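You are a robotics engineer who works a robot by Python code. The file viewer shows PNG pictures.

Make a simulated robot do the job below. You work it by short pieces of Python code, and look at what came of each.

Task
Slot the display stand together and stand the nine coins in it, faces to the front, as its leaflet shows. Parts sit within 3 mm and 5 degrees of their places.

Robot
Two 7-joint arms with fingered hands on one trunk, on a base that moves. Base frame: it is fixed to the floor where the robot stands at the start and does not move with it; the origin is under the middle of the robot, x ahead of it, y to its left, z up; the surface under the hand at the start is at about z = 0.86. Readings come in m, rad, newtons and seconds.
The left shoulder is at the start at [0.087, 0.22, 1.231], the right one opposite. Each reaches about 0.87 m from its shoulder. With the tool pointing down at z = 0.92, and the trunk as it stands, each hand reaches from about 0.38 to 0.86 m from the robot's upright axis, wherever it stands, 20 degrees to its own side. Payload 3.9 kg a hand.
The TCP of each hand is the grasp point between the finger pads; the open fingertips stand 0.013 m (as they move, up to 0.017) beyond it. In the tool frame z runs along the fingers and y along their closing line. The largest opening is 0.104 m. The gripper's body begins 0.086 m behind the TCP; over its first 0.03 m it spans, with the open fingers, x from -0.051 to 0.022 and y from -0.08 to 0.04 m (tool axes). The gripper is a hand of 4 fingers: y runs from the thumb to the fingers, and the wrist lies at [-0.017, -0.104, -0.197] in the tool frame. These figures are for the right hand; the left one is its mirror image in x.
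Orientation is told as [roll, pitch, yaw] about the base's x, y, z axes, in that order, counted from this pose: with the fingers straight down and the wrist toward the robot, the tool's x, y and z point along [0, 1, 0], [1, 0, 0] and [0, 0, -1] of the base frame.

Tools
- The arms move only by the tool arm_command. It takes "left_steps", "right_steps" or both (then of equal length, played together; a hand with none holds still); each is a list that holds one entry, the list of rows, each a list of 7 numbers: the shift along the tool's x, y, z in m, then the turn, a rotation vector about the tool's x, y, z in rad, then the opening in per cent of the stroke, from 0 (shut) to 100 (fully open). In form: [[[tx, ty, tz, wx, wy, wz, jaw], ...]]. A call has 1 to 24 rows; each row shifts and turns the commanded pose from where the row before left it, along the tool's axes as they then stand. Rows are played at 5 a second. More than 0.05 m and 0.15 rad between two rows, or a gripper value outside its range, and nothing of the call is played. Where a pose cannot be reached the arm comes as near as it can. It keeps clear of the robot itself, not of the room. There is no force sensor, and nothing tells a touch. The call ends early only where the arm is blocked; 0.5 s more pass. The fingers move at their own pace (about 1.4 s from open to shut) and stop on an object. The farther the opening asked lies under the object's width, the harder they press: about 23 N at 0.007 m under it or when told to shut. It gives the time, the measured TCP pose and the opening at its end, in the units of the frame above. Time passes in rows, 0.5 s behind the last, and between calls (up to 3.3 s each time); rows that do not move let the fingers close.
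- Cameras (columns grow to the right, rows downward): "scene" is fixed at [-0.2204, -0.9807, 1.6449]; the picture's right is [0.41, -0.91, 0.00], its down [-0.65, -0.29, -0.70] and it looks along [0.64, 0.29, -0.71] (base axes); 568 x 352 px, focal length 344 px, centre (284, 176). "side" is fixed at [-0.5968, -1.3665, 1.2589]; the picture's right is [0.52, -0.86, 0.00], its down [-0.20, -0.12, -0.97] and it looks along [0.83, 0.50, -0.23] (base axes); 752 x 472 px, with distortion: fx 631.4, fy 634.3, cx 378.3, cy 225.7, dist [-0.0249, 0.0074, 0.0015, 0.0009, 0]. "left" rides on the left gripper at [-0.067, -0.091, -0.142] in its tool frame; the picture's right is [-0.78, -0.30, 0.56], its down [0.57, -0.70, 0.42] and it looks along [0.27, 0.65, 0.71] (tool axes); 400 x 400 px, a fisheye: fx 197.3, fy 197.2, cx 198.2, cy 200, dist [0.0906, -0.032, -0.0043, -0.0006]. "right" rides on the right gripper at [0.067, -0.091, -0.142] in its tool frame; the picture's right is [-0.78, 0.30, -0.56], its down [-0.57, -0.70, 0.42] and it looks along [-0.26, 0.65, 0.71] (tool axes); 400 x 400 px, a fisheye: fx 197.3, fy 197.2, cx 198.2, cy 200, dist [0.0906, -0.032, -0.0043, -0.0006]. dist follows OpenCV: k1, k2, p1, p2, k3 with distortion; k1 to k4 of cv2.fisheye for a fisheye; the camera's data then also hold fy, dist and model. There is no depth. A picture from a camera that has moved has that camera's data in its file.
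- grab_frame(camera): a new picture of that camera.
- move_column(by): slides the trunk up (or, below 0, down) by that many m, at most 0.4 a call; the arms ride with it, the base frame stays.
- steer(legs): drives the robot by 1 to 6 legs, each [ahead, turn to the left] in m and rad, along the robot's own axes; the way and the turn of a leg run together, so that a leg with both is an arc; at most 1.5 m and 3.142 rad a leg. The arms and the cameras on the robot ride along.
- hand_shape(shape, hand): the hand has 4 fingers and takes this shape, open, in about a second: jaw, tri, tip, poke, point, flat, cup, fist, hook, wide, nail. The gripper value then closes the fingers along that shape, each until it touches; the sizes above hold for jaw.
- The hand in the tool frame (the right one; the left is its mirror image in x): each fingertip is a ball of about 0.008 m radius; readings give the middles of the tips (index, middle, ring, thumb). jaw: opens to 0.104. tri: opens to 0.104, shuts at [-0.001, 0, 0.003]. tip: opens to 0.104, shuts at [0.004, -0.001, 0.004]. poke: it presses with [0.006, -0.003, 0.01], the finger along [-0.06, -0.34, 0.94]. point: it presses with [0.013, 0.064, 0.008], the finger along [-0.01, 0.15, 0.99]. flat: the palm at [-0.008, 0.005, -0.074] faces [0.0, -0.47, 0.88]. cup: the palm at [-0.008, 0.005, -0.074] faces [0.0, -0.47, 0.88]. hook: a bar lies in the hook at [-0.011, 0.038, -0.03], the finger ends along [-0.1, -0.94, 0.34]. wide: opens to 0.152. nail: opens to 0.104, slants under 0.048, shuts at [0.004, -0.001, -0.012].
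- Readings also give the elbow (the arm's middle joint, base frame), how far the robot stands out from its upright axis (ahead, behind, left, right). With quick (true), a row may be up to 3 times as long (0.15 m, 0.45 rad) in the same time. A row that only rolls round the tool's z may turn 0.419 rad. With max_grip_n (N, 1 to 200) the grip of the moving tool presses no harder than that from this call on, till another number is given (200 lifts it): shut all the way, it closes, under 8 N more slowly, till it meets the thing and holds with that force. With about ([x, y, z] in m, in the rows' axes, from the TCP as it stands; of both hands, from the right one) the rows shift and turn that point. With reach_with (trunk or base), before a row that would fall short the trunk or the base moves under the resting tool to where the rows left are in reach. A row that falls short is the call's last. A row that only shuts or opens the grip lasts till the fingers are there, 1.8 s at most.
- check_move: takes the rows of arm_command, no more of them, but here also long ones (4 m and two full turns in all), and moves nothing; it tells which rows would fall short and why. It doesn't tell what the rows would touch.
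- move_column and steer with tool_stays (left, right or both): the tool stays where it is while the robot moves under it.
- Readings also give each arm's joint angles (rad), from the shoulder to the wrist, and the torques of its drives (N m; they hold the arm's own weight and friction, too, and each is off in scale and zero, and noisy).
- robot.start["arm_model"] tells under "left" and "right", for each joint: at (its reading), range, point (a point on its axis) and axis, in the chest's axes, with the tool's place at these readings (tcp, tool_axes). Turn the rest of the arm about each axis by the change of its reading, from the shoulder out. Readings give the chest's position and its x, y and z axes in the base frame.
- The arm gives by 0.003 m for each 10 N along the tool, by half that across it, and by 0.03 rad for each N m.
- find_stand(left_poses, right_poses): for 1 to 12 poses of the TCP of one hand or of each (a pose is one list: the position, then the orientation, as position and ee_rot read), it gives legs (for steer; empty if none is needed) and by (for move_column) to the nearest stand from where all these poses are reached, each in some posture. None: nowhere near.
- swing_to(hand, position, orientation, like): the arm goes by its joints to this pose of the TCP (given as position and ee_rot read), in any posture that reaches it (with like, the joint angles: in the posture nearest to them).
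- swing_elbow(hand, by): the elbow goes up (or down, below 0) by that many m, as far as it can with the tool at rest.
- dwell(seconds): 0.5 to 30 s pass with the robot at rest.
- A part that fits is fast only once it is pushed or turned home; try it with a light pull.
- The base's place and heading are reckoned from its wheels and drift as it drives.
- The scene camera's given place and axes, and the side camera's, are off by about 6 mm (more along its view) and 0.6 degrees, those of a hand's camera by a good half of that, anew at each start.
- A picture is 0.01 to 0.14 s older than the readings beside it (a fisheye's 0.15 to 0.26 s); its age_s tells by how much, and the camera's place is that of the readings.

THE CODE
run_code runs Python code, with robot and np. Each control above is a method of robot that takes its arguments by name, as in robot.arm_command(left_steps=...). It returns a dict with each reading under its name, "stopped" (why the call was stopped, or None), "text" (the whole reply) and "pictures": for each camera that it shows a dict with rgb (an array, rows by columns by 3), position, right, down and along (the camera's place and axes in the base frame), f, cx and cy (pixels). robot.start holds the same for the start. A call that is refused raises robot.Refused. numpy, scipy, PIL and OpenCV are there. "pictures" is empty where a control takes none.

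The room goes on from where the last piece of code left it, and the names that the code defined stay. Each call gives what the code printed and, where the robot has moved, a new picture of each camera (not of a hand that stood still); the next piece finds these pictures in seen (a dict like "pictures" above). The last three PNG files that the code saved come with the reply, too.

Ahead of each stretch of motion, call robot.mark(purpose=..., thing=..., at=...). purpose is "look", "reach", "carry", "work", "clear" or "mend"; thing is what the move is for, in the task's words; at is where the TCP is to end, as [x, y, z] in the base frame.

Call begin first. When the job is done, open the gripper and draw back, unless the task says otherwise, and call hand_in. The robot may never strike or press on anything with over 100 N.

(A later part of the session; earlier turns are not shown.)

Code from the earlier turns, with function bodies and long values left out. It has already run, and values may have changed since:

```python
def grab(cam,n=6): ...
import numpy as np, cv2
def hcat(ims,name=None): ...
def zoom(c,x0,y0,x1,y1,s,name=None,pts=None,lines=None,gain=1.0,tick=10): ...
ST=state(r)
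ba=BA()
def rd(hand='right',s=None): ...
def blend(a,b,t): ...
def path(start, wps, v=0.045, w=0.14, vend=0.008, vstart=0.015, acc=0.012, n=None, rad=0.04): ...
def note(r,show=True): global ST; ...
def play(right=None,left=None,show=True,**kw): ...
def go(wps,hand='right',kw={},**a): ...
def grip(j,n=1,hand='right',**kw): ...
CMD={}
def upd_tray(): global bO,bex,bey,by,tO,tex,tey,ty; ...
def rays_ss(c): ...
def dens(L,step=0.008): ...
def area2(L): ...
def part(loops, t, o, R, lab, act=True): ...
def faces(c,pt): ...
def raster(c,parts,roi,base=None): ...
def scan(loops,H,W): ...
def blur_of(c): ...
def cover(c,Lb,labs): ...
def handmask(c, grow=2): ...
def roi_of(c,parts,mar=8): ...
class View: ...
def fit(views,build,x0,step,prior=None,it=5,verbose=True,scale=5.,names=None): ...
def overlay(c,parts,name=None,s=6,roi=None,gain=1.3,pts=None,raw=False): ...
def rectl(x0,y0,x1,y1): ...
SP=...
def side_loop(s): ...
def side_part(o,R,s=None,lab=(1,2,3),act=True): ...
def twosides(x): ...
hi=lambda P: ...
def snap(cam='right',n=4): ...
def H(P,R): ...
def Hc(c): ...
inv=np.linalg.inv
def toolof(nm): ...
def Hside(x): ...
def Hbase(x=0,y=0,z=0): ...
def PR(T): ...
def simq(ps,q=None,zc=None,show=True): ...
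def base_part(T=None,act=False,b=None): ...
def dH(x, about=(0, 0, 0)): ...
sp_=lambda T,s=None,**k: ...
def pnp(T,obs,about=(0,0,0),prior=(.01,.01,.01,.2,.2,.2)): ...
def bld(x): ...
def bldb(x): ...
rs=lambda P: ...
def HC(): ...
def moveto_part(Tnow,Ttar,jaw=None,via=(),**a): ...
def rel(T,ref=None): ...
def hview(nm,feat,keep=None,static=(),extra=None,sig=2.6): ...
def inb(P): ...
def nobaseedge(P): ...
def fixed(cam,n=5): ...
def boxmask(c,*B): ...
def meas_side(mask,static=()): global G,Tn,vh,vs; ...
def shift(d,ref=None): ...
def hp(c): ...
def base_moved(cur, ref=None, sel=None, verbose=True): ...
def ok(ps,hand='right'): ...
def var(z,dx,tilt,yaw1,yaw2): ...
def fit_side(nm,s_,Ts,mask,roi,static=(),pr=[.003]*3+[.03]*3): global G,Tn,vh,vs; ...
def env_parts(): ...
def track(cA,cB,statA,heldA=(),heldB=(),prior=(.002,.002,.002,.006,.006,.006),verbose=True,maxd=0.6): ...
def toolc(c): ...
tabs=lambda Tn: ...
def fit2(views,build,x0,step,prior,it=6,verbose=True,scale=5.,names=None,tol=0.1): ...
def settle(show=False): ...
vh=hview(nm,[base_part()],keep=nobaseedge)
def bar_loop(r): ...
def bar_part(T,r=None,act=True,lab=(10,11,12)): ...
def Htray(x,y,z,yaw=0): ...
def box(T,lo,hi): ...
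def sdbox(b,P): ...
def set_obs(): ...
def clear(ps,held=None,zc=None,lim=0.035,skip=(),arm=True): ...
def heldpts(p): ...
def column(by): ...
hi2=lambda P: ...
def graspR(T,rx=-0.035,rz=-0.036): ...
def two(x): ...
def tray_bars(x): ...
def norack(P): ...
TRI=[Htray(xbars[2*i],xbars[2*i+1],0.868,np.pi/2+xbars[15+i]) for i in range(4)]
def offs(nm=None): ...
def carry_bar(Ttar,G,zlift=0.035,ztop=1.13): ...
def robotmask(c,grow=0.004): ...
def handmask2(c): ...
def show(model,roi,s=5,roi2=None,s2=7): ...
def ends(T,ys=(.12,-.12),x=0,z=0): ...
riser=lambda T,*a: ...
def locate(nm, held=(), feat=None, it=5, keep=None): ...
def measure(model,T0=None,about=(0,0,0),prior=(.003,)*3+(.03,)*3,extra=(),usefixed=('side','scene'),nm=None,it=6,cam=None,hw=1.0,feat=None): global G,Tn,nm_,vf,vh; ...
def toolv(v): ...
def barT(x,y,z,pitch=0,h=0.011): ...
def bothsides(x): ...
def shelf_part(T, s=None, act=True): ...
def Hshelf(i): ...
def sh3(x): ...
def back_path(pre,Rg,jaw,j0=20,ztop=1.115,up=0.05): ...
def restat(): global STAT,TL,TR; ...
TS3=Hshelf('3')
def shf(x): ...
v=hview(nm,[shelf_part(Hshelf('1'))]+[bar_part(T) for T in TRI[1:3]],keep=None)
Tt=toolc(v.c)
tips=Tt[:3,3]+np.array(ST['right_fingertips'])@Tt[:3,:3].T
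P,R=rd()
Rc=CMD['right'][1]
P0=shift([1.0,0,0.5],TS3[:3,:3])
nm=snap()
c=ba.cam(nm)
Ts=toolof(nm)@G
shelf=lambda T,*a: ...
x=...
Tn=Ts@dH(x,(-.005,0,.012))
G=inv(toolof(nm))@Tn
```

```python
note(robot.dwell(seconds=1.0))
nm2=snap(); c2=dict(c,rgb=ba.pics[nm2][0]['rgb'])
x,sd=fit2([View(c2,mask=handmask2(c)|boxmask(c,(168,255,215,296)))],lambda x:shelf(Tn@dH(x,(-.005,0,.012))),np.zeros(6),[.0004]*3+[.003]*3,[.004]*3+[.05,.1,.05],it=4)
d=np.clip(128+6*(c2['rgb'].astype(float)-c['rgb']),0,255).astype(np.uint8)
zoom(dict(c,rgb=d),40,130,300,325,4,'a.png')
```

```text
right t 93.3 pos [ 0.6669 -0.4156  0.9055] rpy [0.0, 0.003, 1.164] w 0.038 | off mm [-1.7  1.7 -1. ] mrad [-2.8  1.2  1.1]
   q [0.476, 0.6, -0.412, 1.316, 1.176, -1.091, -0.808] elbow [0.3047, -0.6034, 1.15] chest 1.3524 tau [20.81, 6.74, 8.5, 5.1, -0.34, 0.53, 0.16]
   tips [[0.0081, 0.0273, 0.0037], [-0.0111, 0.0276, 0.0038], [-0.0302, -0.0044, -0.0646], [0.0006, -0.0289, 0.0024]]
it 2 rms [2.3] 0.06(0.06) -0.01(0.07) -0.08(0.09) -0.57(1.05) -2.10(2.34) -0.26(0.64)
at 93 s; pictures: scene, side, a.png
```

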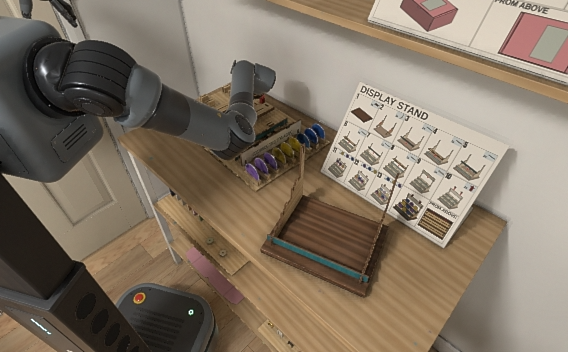

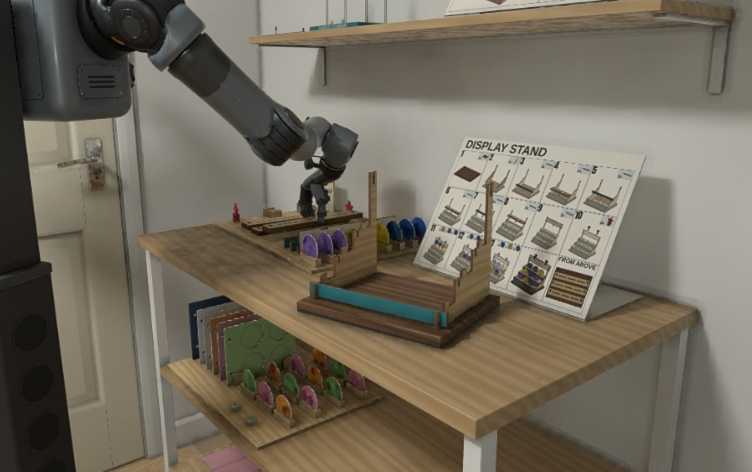

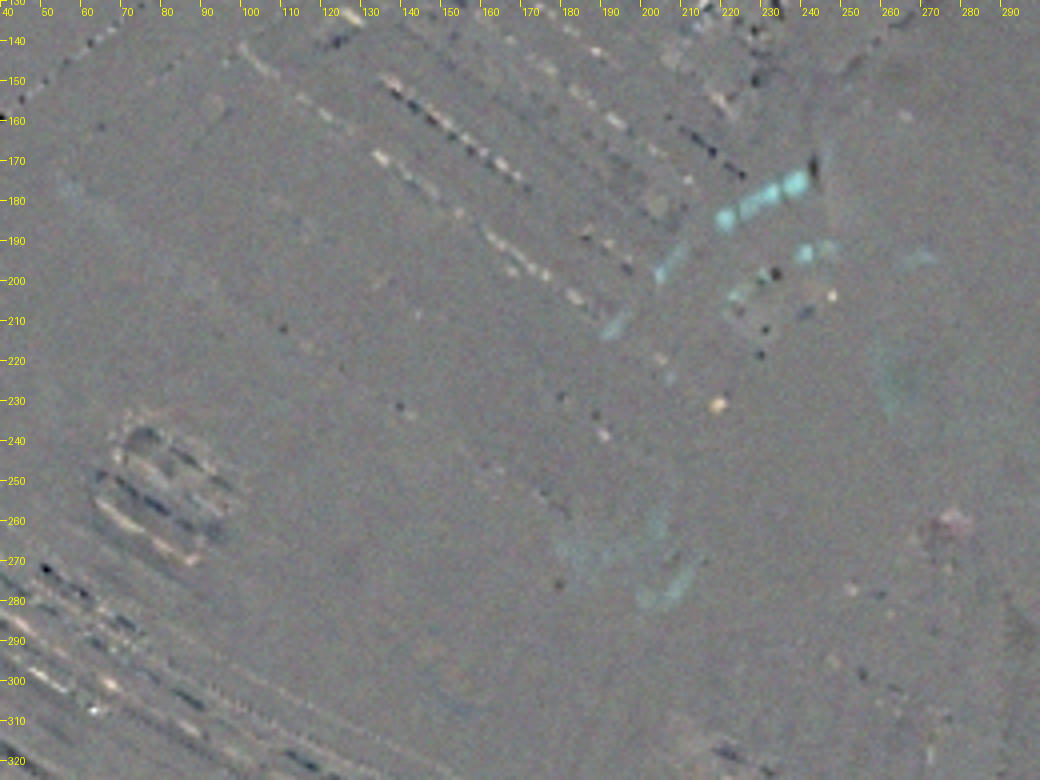

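```python
TX=-0.0893+SP['tx']
def carry(Ttar,G,zlift=0.06,ztop=1.13,down=0.05):
    P0,R0_,j=CMD['right']; Ph,Rh=PR(Ttar@inv(G)); mid=lambda t:blend((P0,R0_,0),(Ph,Rh,0),t)[1]
    a=P0+(np.array([0.48,-0.66,0])-P0)*0.47; a[2]=1.04
    return [(P0+[0,0,zlift],R0_,j,0.025,0.03),(a,mid(0.2),j,None,0.06),(np.array([0.48,-0.66,ztop]),mid(0.55),j,None,0.07),(np.array([min(Ph[0]+0.03,0.36),-0.80,ztop]),mid(0.95),j,None,0.07),(Ph+[0,0,down],Rh,j,None,0.04),(Ph,Rh,j,0.022)]
ps=path(CMD['right'],carry(Hbase(TX,0,0.048),G,zlift=0.04,ztop=1.135),vstart=0.008,v=0.04,acc=0.009); clear(ps,heldpts(shelf_part(G))); t=ok(ps); print(t)
if t.startswith('every'):
    robot.mark(purpose='carry',thing='first shelf',at=list(ps[-1][0]))
    play(right=ps); settle()
    THUMB=(168,255,215,296)
    x=measure(shelf,about=(-.005,0,.012)); print(ends(Tn))
    show(shelf,[(45,125,145,225),(220,250,305,335)],7.5,(295,230,480,345))
```

```text
rows 24 near: {'part/table': (29, 1), 'wrist/wallshelf': (23, 8), 'part/step2L': (13, 23), 'part/step2R': (13, 23), 'part/step1L': (10, 24), 'part/step1R': (10, 24), 'part/riser1': (21, 24), 'hand/riser1': (27, 24)}
   min wrist-shoulder 0.334 max 0.58
every row is in reach
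right t 98.4 pos [ 0.253  -0.8509  0.9435] rpy [0.024, 0.008, -0.051] w 0.0372 | off mm [-0.1  1.7 -0.5] mrad [ 1.8  4.3 -1.3]
   q [-0.771, 0.244, 0.909, 2.009, 1.166, -1.183, -0.684] elbow [-0.0696, -0.5897, 1.1511] chest 1.3518 tau [-7.37, 8.52, 9.36, 5.24, -0.3, 0.56, 0.12]
   tips [[0.0081, 0.0273, 0.0037], [-0.011, 0.0261, 0.0037], [-0.0302, -0.0044, -0.0646], [0.0009, -0.0286, 0.0034]]
it 5 rms [3.5] 
   cam [-1.2 -1.8 -0.4 -2.8  2.5 -0.8]
pred [-58.58   3.19  48.25  -0.01   5.22  -2.18]
it 6 rms [3.3, 4.2, 4.5] -0.41(0.04) -0.17(0.04) 0.42(0.04) 28.84(0.41) 18.53(1.77) -14.86(0.40)
pose [-59.21   3.3   48.59  28.81  23.72 -17.12]
[[-57.1, 123.2, 52.0], [-61.3, -116.6, 45.2]]
at 99 s; pictures: scene, right, side, a.png, b.png
```

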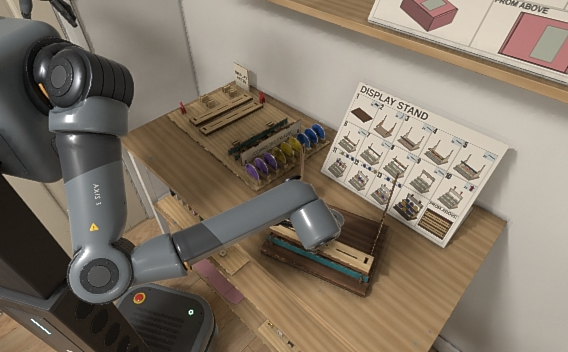

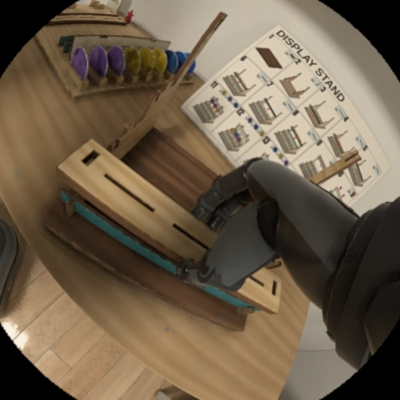

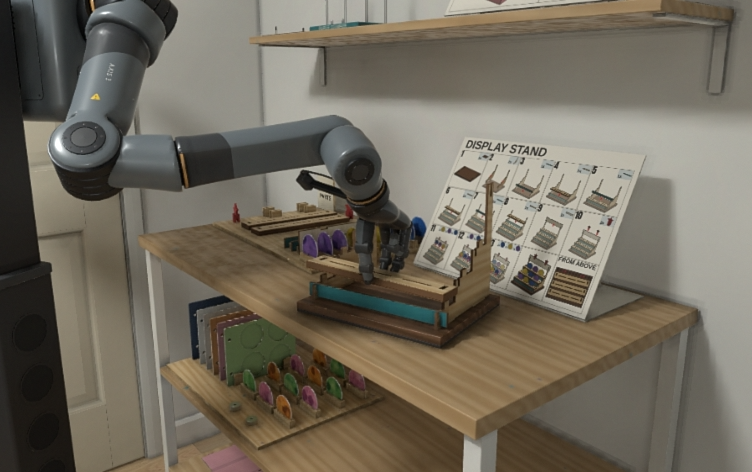

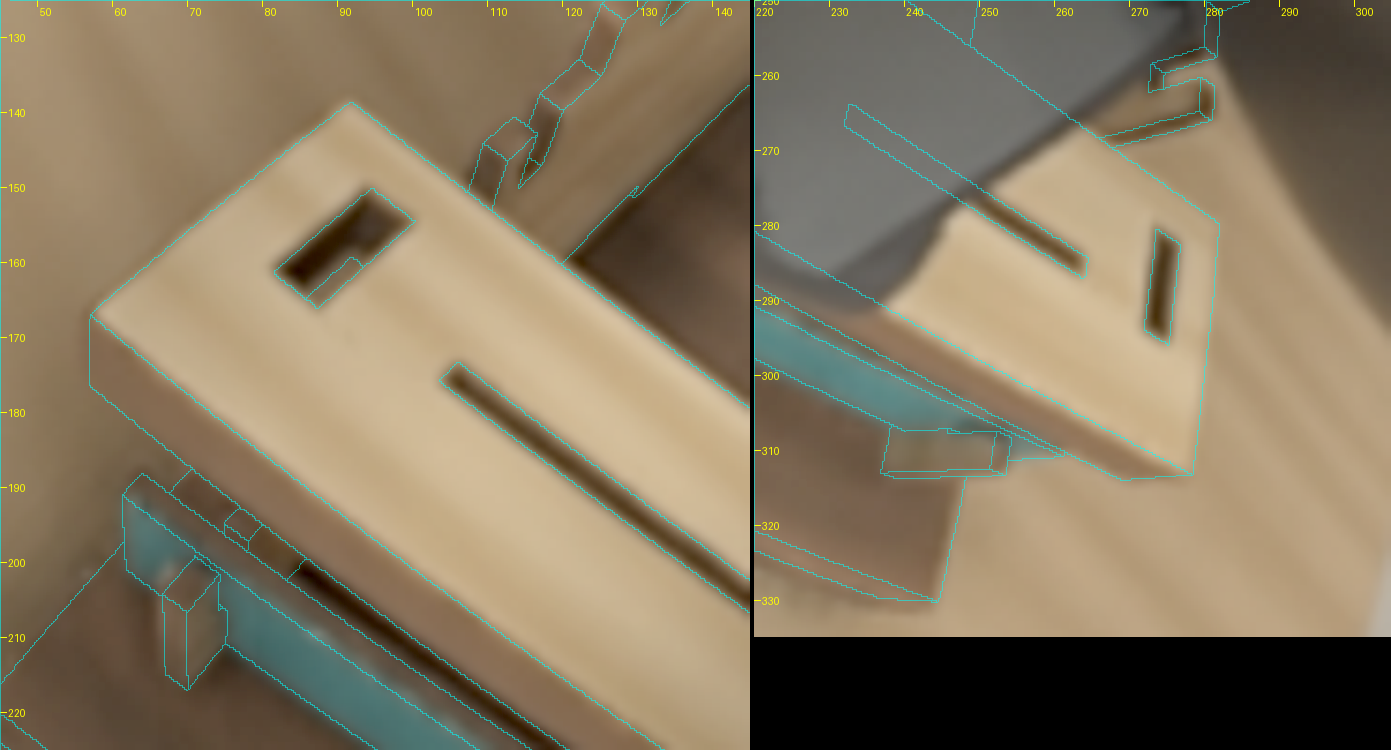

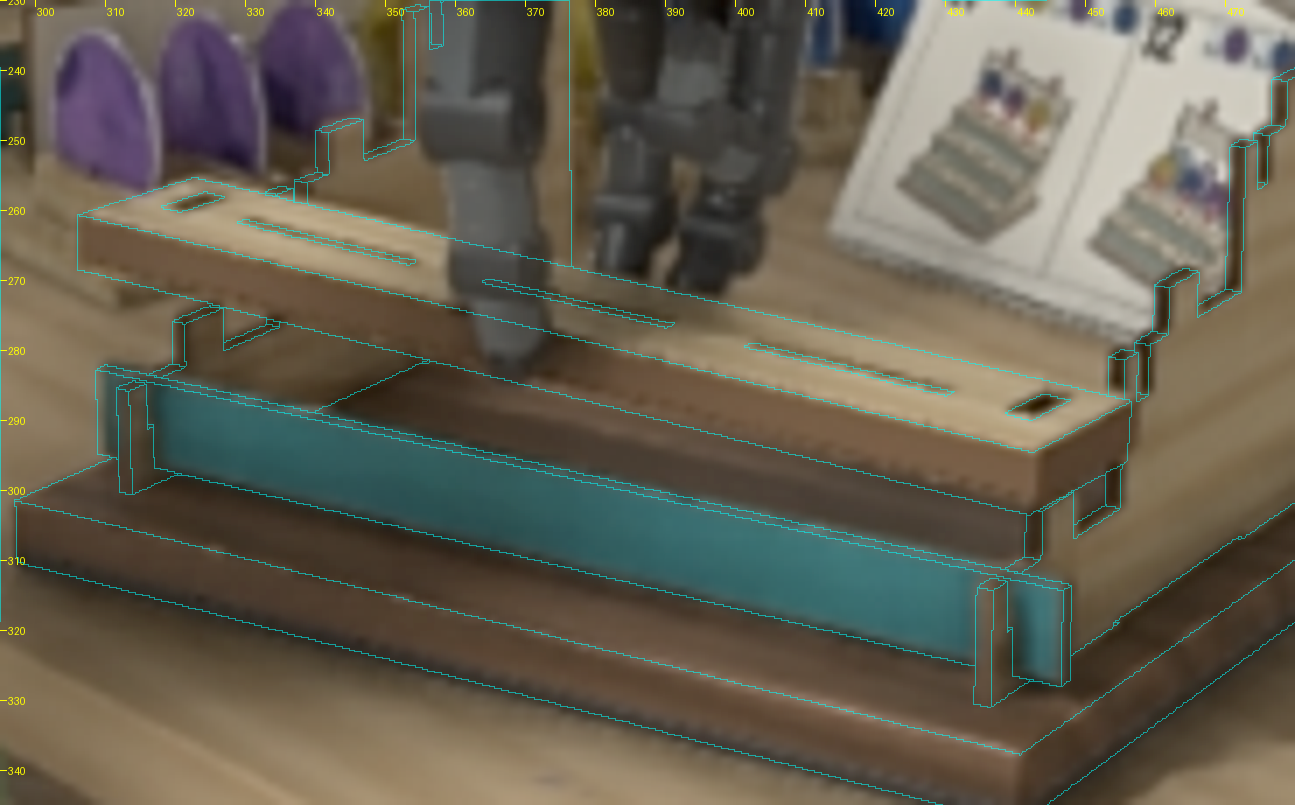

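```python
ps=moveto_part(Tn,Hbase(TX,-0.0002,0.0405),v=0.008,w=0.03,vstart=0.005,vend=0.003); print(len(ps))
play(right=ps); settle()
x=measure(shelf,about=(-.005,0,.012)); print(ends(Tn))
show(shelf,[(45,125,145,225),(220,250,305,335)],7.5,(295,230,480,345))
```

```text
2
right t 99.8 pos [ 0.2523 -0.8537  0.9361] rpy [-0.006, -0.018, -0.036] w 0.0371 | off mm [0.2 1.9 0.1] mrad [ 0.7  1.7 -3.6]
   q [-0.77, 0.223, 0.906, 1.997, 1.168, -1.147, -0.744] elbow [-0.0668, -0.5839, 1.1461] chest 1.3518 tau [-6.21, 8.1, 8.78, 5.3, -0.41, 0.6, 0.2]
   tips [[0.0081, 0.0273, 0.0037], [-0.0113, 0.0284, 0.0039], [-0.0302, -0.0044, -0.0646], [-0.0011, -0.0286, 0.0024]]
it 3 rms [3.1] 
   cam [-0.4 -1.  -0.6 -1.1  3.6 -0.2]
pred [-59.82   0.    41.01  -0.19  -2.9   -3.29]
it 6 rms [3.1, 4.4, 4.6] 0.06(0.04) -0.85(0.04) 0.10(0.04) 2.21(0.42) 1.77(1.66) 29.18(0.40)
pose [-59.8   -0.67  41.09   1.98  -1.13  25.89]
[[-62.9, 119.3, 41.3], [-56.7, -120.6, 40.9]]
at 100 s; pictures: scene, right, side, a.png, b.png
```

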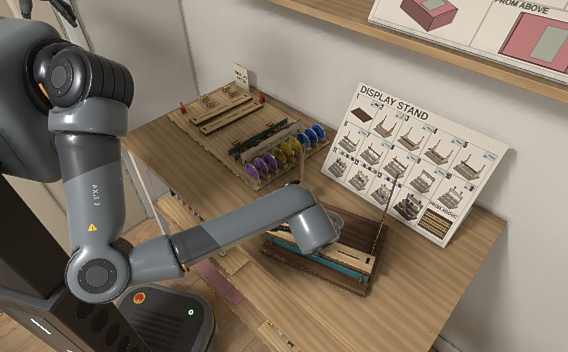

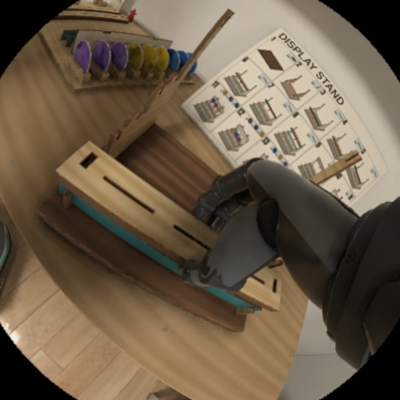

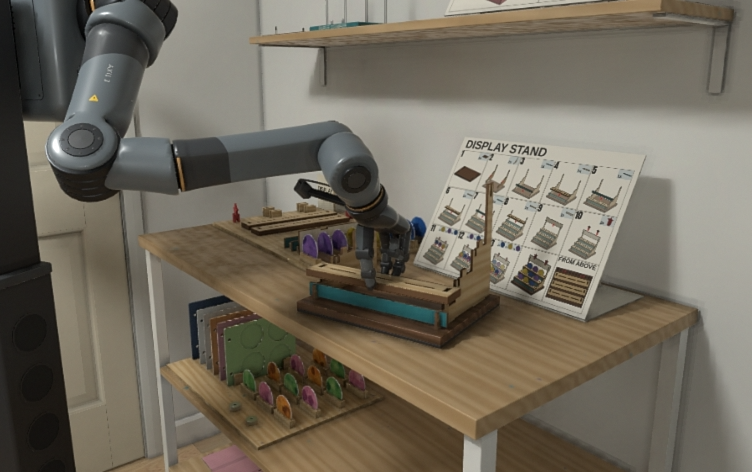

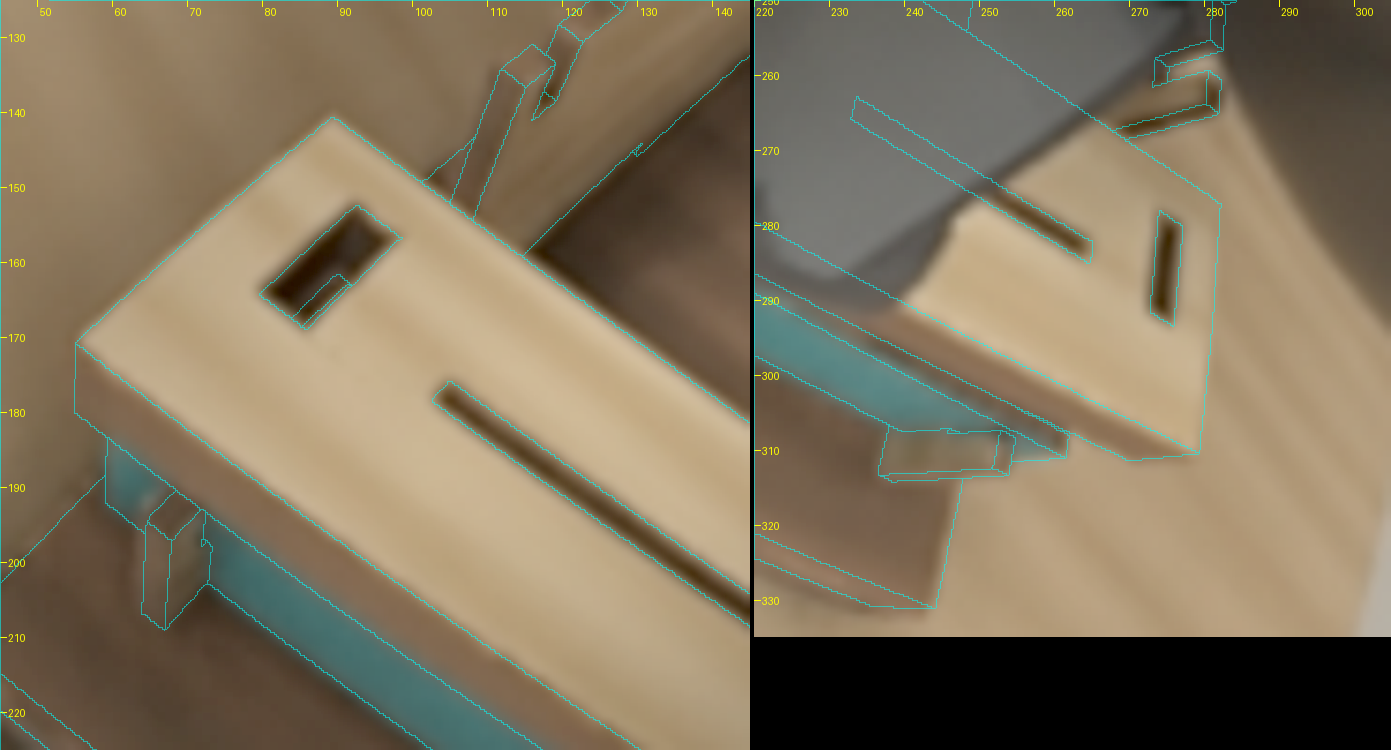

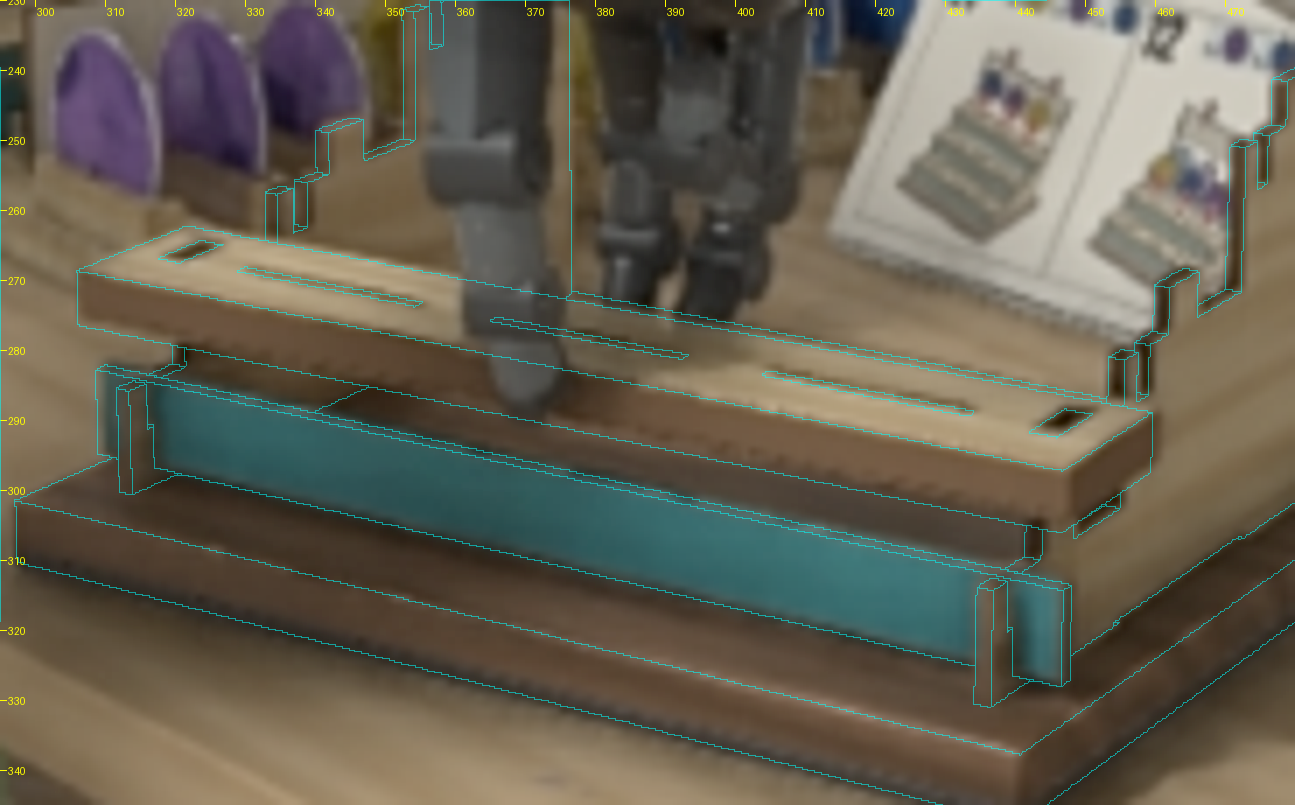

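```python
import inspect
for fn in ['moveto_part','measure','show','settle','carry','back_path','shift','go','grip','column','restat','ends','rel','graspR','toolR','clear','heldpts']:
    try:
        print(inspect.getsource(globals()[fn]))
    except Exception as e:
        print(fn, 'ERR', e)
print(CMD['right'])
print(rel(Tn))
```

```text
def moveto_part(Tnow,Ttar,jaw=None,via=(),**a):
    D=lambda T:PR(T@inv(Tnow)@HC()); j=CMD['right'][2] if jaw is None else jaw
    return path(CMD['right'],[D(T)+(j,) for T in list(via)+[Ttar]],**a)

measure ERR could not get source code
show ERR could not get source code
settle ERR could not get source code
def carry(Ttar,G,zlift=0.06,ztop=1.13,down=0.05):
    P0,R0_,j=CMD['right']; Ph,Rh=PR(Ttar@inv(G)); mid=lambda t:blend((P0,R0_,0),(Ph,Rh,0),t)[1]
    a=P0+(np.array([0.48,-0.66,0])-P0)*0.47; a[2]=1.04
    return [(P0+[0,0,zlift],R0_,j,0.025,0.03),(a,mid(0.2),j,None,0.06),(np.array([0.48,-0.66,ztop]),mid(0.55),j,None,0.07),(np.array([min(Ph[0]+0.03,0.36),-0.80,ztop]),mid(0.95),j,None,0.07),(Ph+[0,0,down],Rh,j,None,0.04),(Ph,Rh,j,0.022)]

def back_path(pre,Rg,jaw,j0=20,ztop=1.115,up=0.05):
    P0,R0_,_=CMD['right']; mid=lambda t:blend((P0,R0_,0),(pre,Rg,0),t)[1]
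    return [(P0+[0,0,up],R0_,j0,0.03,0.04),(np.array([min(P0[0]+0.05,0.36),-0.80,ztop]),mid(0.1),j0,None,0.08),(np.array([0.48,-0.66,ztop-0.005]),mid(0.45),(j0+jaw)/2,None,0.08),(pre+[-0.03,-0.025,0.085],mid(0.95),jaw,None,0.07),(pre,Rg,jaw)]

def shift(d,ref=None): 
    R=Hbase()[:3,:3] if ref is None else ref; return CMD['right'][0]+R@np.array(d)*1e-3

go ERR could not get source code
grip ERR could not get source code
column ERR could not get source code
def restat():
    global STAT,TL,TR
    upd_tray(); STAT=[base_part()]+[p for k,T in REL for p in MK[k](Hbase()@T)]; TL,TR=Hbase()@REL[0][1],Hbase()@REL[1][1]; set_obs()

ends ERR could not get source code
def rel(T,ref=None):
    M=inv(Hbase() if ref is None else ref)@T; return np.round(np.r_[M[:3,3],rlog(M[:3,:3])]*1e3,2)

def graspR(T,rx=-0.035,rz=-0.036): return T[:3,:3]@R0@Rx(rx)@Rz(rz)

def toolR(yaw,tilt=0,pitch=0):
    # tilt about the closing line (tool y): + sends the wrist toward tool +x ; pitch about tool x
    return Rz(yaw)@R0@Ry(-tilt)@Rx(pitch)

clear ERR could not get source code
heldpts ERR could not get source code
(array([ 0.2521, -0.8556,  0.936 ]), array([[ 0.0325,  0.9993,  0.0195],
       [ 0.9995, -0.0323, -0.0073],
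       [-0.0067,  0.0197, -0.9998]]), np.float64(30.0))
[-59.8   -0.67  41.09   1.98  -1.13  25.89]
at 100 s; pictures: none, as the robot has not moved
```

```python
import os,glob
print(ST['right_fingertips'], ST.get('right_opening'), rd()[0])
x=measure(shelf); print(ends(Tn))
show(shelf,[(45,125,145,225),(220,250,305,335)],7.5,(295,230,480,345))
from PIL import Image
Image.fromarray(cv2.resize(vh.c['rgb'],None,fx=2.4,fy=2.4,interpolation=cv2.INTER_CUBIC)).save('c.png')
```

```text
[[0.0081, 0.0273, 0.0037], [-0.0113, 0.0284, 0.0039], [-0.0302, -0.0044, -0.0646], [-0.0011, -0.0286, 0.0024]] None [ 0.2523 -0.8538  0.9366]
it 3 rms [3.1] 
   cam [-0.4 -1.  -0.5 -1.4  4.1 -0.2]
pred [-59.76  -0.66  41.01   1.49  -1.19  25.51]
it 2 rms [3.1, 4.4, 4.6] -0.05(0.05) -0.02(0.04) 0.04(0.04) 0.30(0.43) 1.67(1.66) 0.22(0.40)
pose [-59.8   -0.69  41.05   1.77   0.48  25.73]
[[-62.9, 119.3, 41.3], [-56.7, -120.6, 40.8]]
at 100 s; pictures: a.png, b.png, c.png
```

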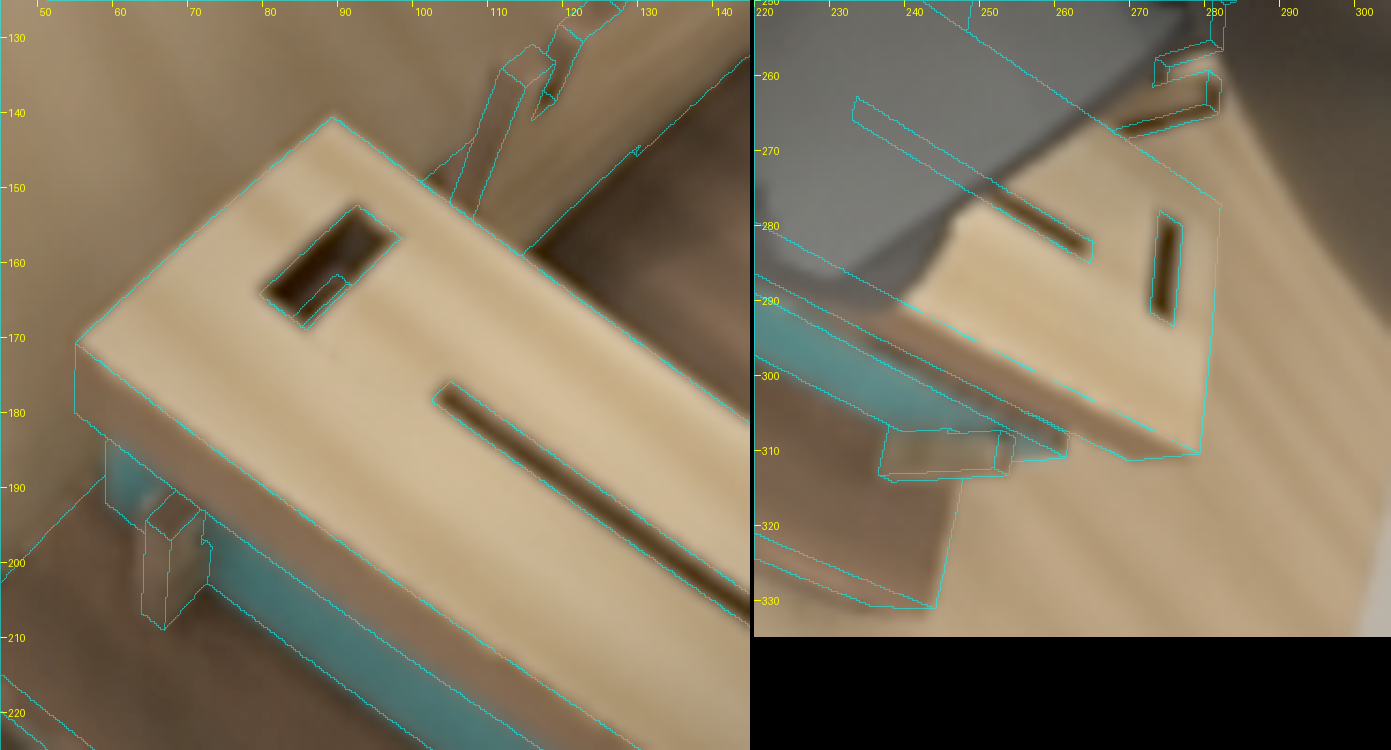

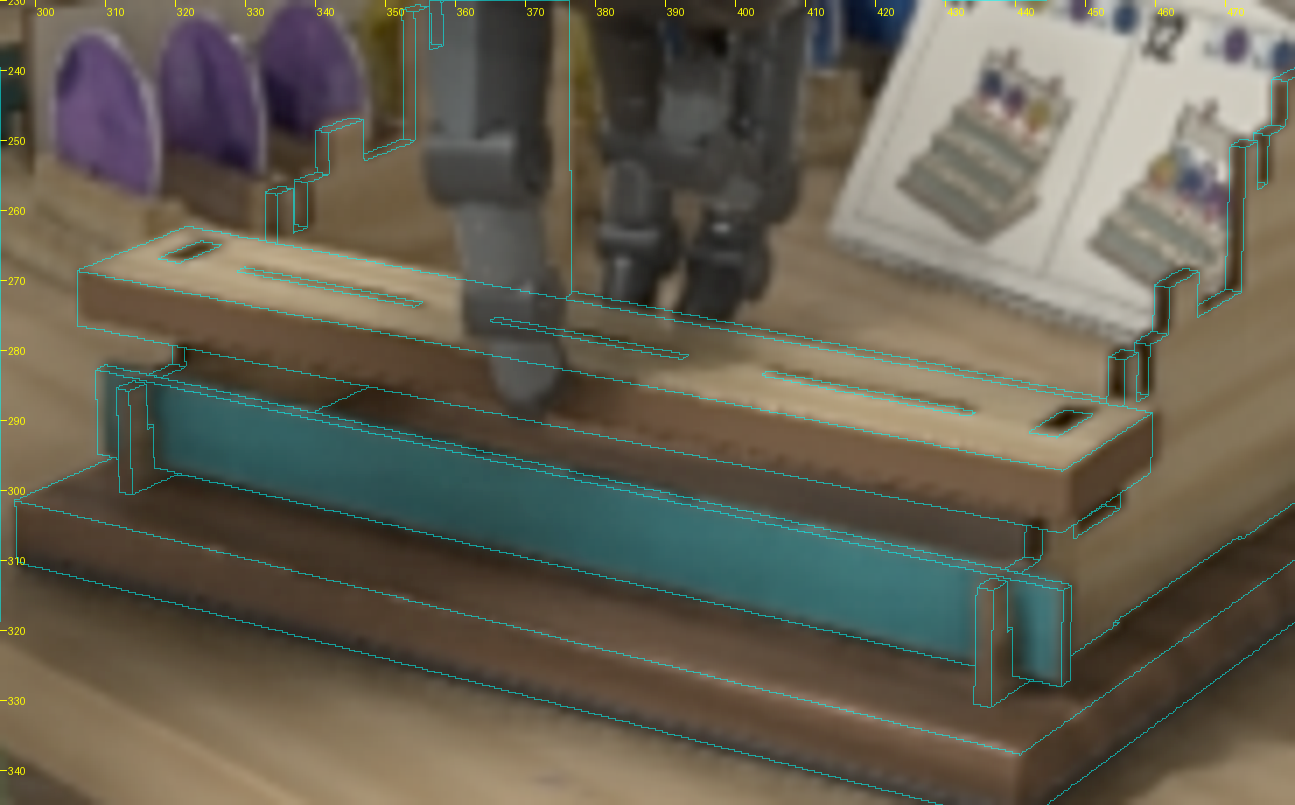

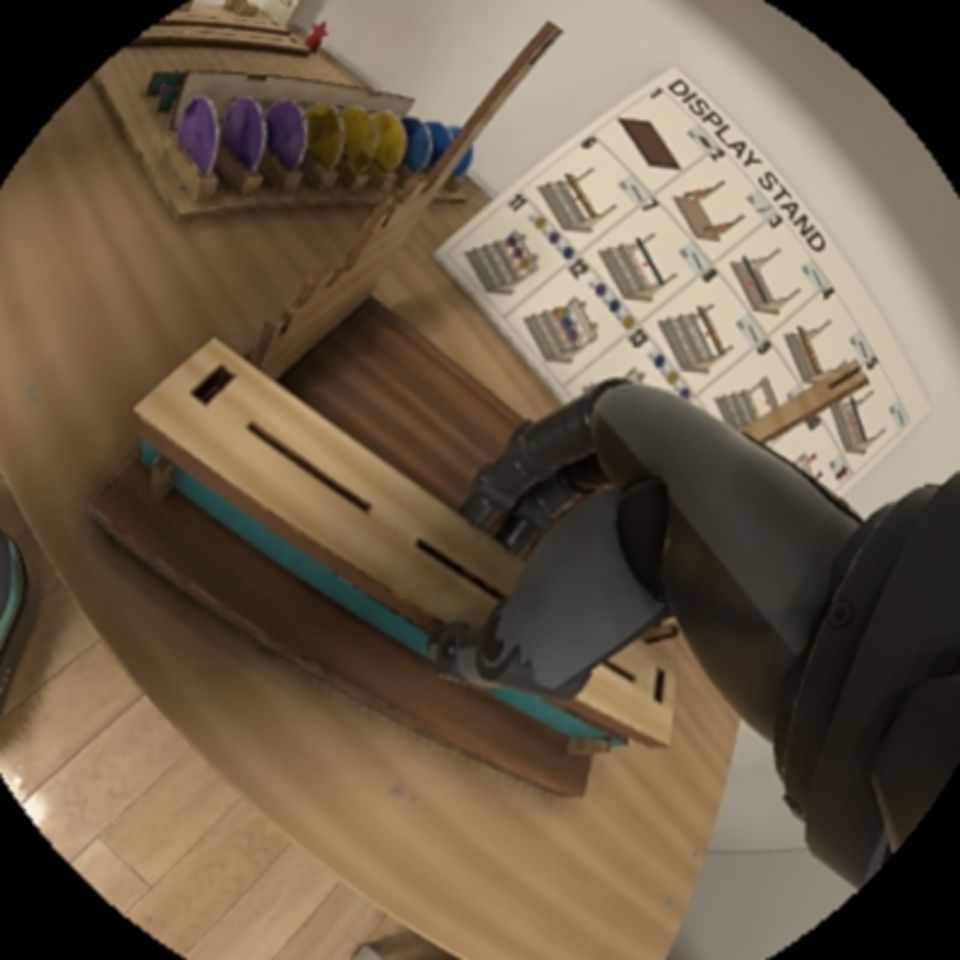

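```python
Tt_=Hbase(TX,-0.0002,0.0398)
ps=moveto_part(Tn,Tt_,n=3)
robot.mark(purpose="carry",thing="first shelf",at=ps[-1][0].tolist())
play(right=ps); settle()
print(ST['right_fingertips'])
x=measure(shelf); print(ends(Tn))
show(shelf,[(45,125,145,225),(220,250,305,335)],7.5,(295,230,480,345))
```

```text
right t 101.1 pos [ 0.252  -0.8545  0.9353] rpy [-0.012, -0.019, -0.057] w 0.0372 | off mm [-0.2  0.5  0.6] mrad [-3.5  1.4  1. ]
   q [-0.77, 0.209, 0.902, 2.007, 1.147, -1.133, -0.726] elbow [-0.0686, -0.5803, 1.1452] chest 1.3518 tau [-6.1, 8.13, 8.73, 5.31, -0.43, 0.68, 0.17]
   tips [[0.0081, 0.0273, 0.0037], [-0.0113, 0.0284, 0.0039], [-0.0302, -0.0044, -0.0646], [-0.0001, -0.0296, 0.0032]]
[[0.0081, 0.0273, 0.0037], [-0.0113, 0.0284, 0.0039], [-0.0302, -0.0044, -0.0646], [-0.0001, -0.0296, 0.0032]]
it 5 rms [3.0] 
   cam [-0.6 -2.  -0.3 -2.4  1.7  1.1]
pred [-60.06  -0.95  40.24  -5.48  -1.49   4.87]
it 5 rms [3.1, 4.3, 4.5] 0.12(0.05) 0.45(0.04) -0.12(0.04) -1.97(0.41) -4.18(1.59) -18.73(0.39)
pose [-59.95  -0.5   40.12  -7.43  -5.72 -13.85]
[[-58.3, 119.5, 39.2], [-61.6, -120.5, 41.0]]
at 102 s; pictures: scene, side, a.png, b.png
```

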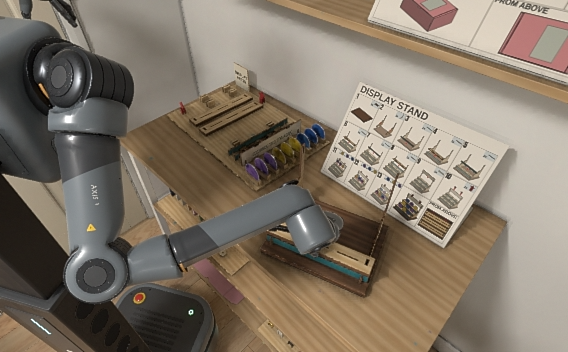

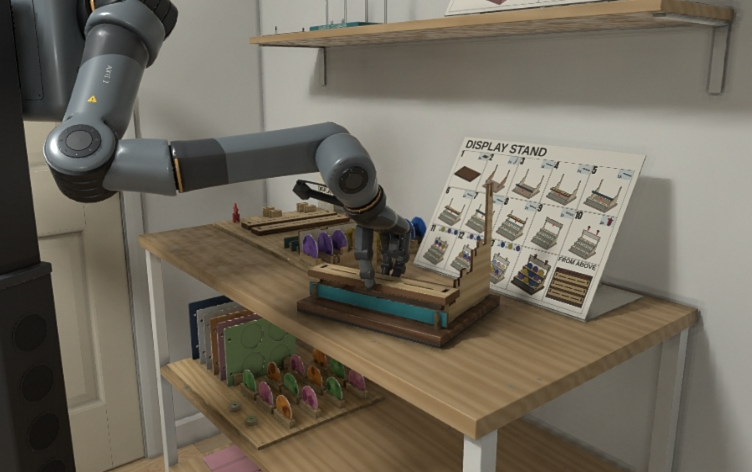

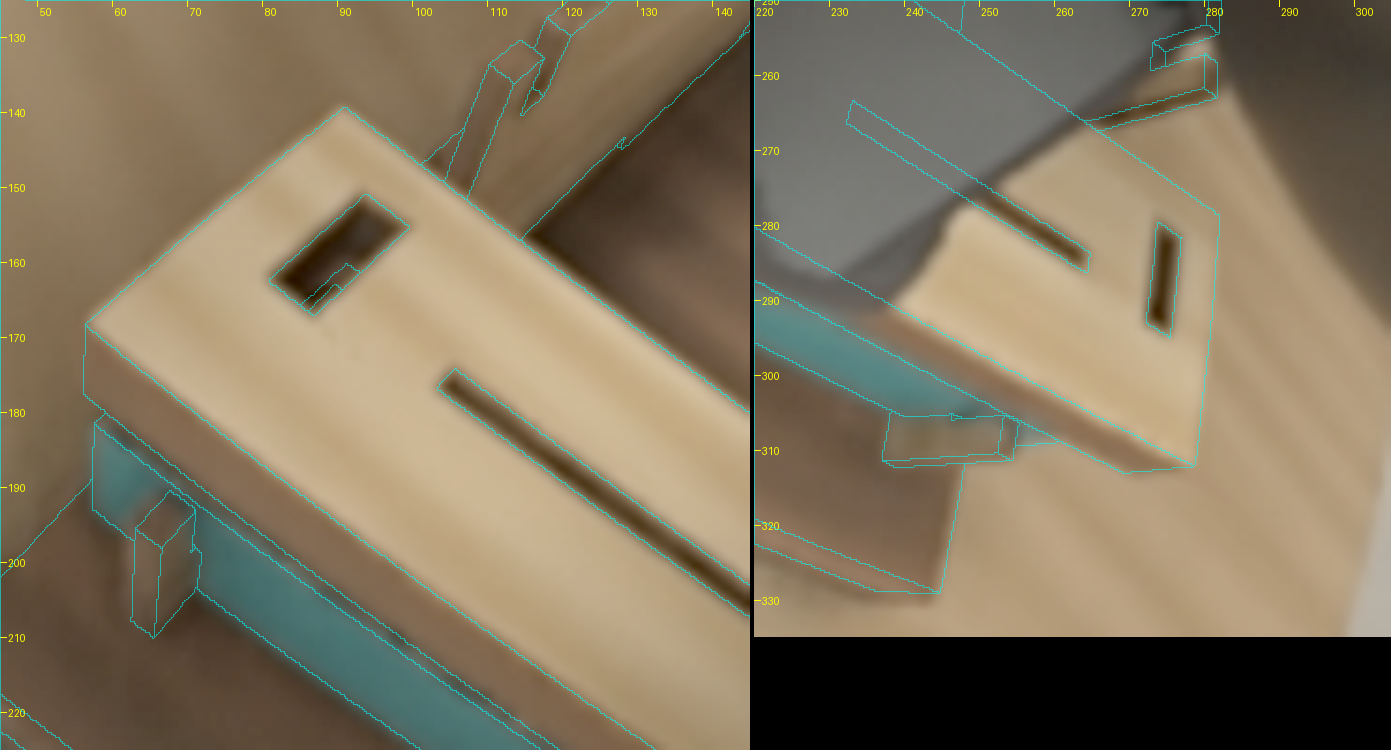

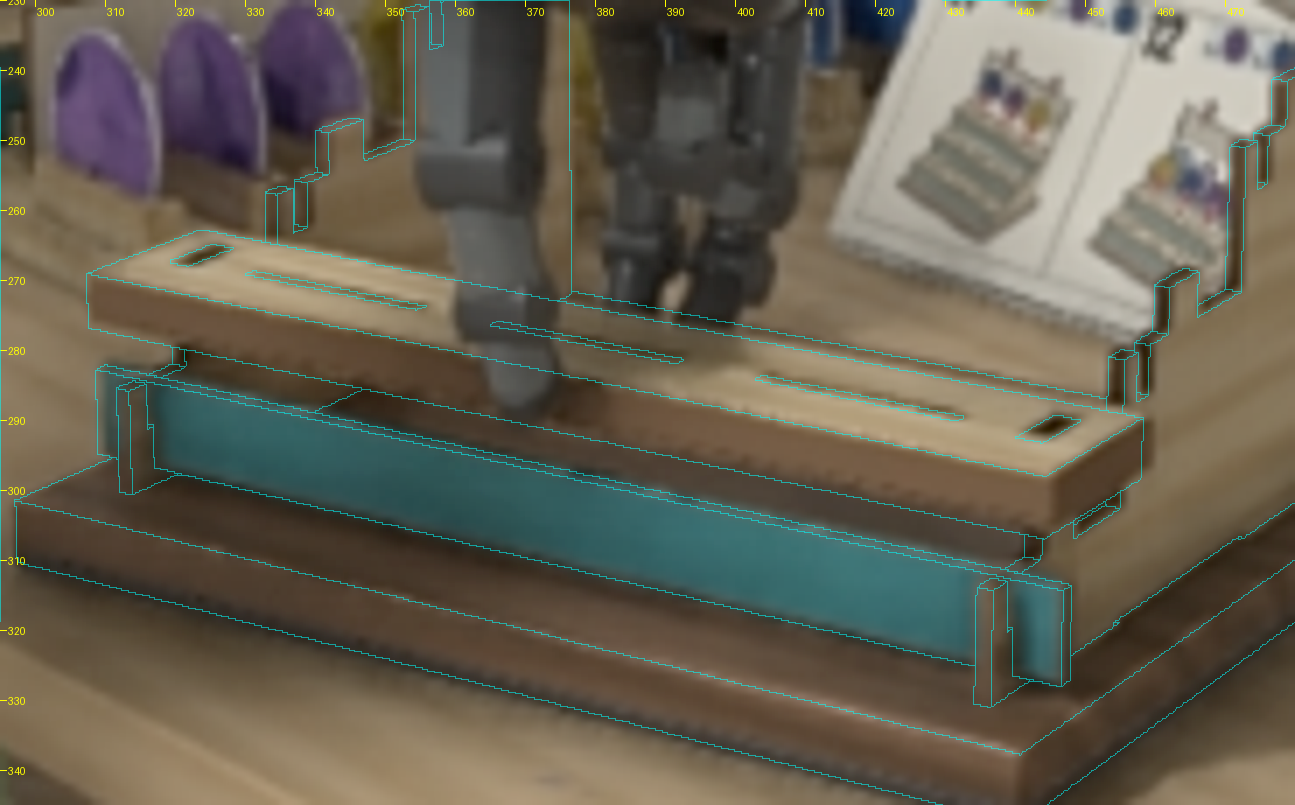

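```python
ims=[]
for i in range(4):
    settle(); r=robot.grab_frame(camera='right'); c=r['pictures']['right']; ims.append(c['rgb'].astype(float)); print(r.get('time'),ST['right_fingertips'],c.get('age_s'))
def flow(a,b,roi):
    x0,y0,x1,y1=roi; A=cv2.cvtColor(a[y0:y1,x0:x1].astype(np.uint8),cv2.COLOR_RGB2GRAY).astype(np.float32); B=cv2.cvtColor(b[y0:y1,x0:x1].astype(np.uint8),cv2.COLOR_RGB2GRAY).astype(np.float32)
    W=np.eye(2,3,dtype=np.float32); _,W=cv2.findTransformECC(A,B,W,cv2.MOTION_TRANSLATION,(3,50,1e-5),None,3); return np.round(W[:,2],2)
for im in ims: print(flow(vh.c['rgb'].astype(float),im,(75,146,104,174)),flow(vh.c['rgb'].astype(float),im,(266,274,284,300)),flow(vh.c['rgb'].astype(float),im,(36,196,60,225)))
```

```text
None [[0.0081, 0.0273, 0.0037], [-0.0113, 0.0284, 0.0039], [-0.0302, -0.0044, -0.0646], [-0.0001, -0.0296, 0.0032]] 0.232
None [[0.0081, 0.0273, 0.0037], [-0.0113, 0.0284, 0.0039], [-0.0302, -0.0044, -0.0646], [-0.0001, -0.0296, 0.0032]] 0.207
None [[0.0081, 0.0273, 0.0037], [-0.0113, 0.0284, 0.0039], [-0.0302, -0.0044, -0.0646], [-0.0001, -0.0296, 0.0032]] 0.215
None [[0.0081, 0.0273, 0.0037], [-0.0113, 0.0284, 0.0039], [-0.0302, -0.0044, -0.0646], [-0.0001, -0.0296, 0.0032]] 0.223
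[-0.02  0.02] [-0.    0.02] [ 0.13 -0.33]
[-0.01  0.03] [0.   0.01] [ 0.09 -0.34]
[-0.02  0.01] [ 0.01 -0.03] [ 0.17 -0.23]
[-0.01  0.01] [-0.01  0.01] [ 0.06 -0.38]
at 104 s; pictures: scene, side
```

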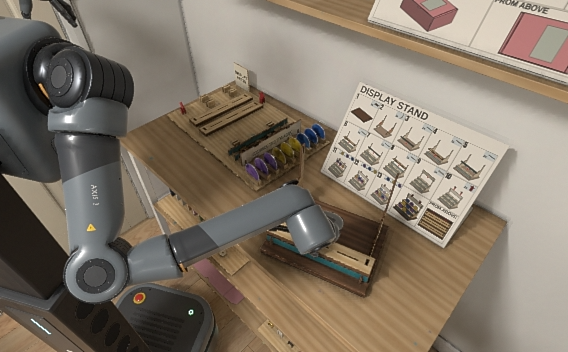

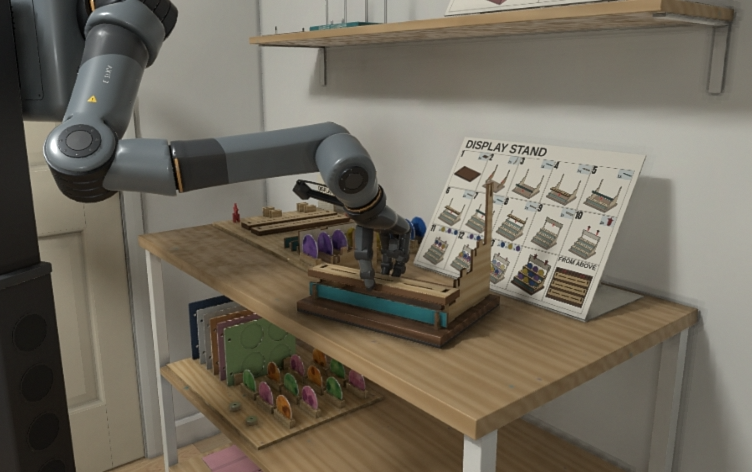

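```python
Tt_=Hbase(TX,-0.0002,0.0397)@dH([0,0,0,-0.002,0,-0.002])
ps=moveto_part(Tn,Tt_,n=3)
robot.mark(purpose="carry",thing="first shelf",at=ps[-1][0].tolist())
play(right=ps); settle()
x=measure(shelf); print(ends(Tn))
show(shelf,[(45,125,145,225),(220,250,305,335)],7.5,(295,230,480,345))
```

```text
right t 104.3 pos [ 0.2528 -0.8541  0.9356] rpy [-0.008, -0.016, -0.048] w 0.0372 | off mm [0.2 0.7 1.3] mrad [-5.1 -1.3 -1.8]
   q [-0.77, 0.22, 0.902, 2.002, 1.157, -1.141, -0.731] elbow [-0.0694, -0.5871, 1.145] chest 1.3518 tau [-6.17, 8.89, 9.1, 4.81, -0.29, 0.54, 0.15]
   tips [[0.0081, 0.0273, 0.0037], [-0.0113, 0.0284, 0.0039], [-0.0302, -0.0044, -0.0646], [-0.0001, -0.0296, 0.0032]]
it 5 rms [3.1] 
   cam [-0.4 -2.1 -0.2 -2.4  0.4  1.2]
pred [-60.08  -0.32  40.61  -0.02  -1.16  -3.92]
it 1 rms [3.0, 4.4, 4.5] 0.01(0.05) -0.01(0.04) 0.01(0.04) -0.12(0.40) -0.23(1.60) 0.03(0.38)
pose [-60.07  -0.33  40.62  -0.14  -1.38  -3.89]
[[-59.6, 119.7, 40.6], [-60.5, -120.3, 40.6]]
at 105 s; pictures: scene, side, a.png, b.png
```

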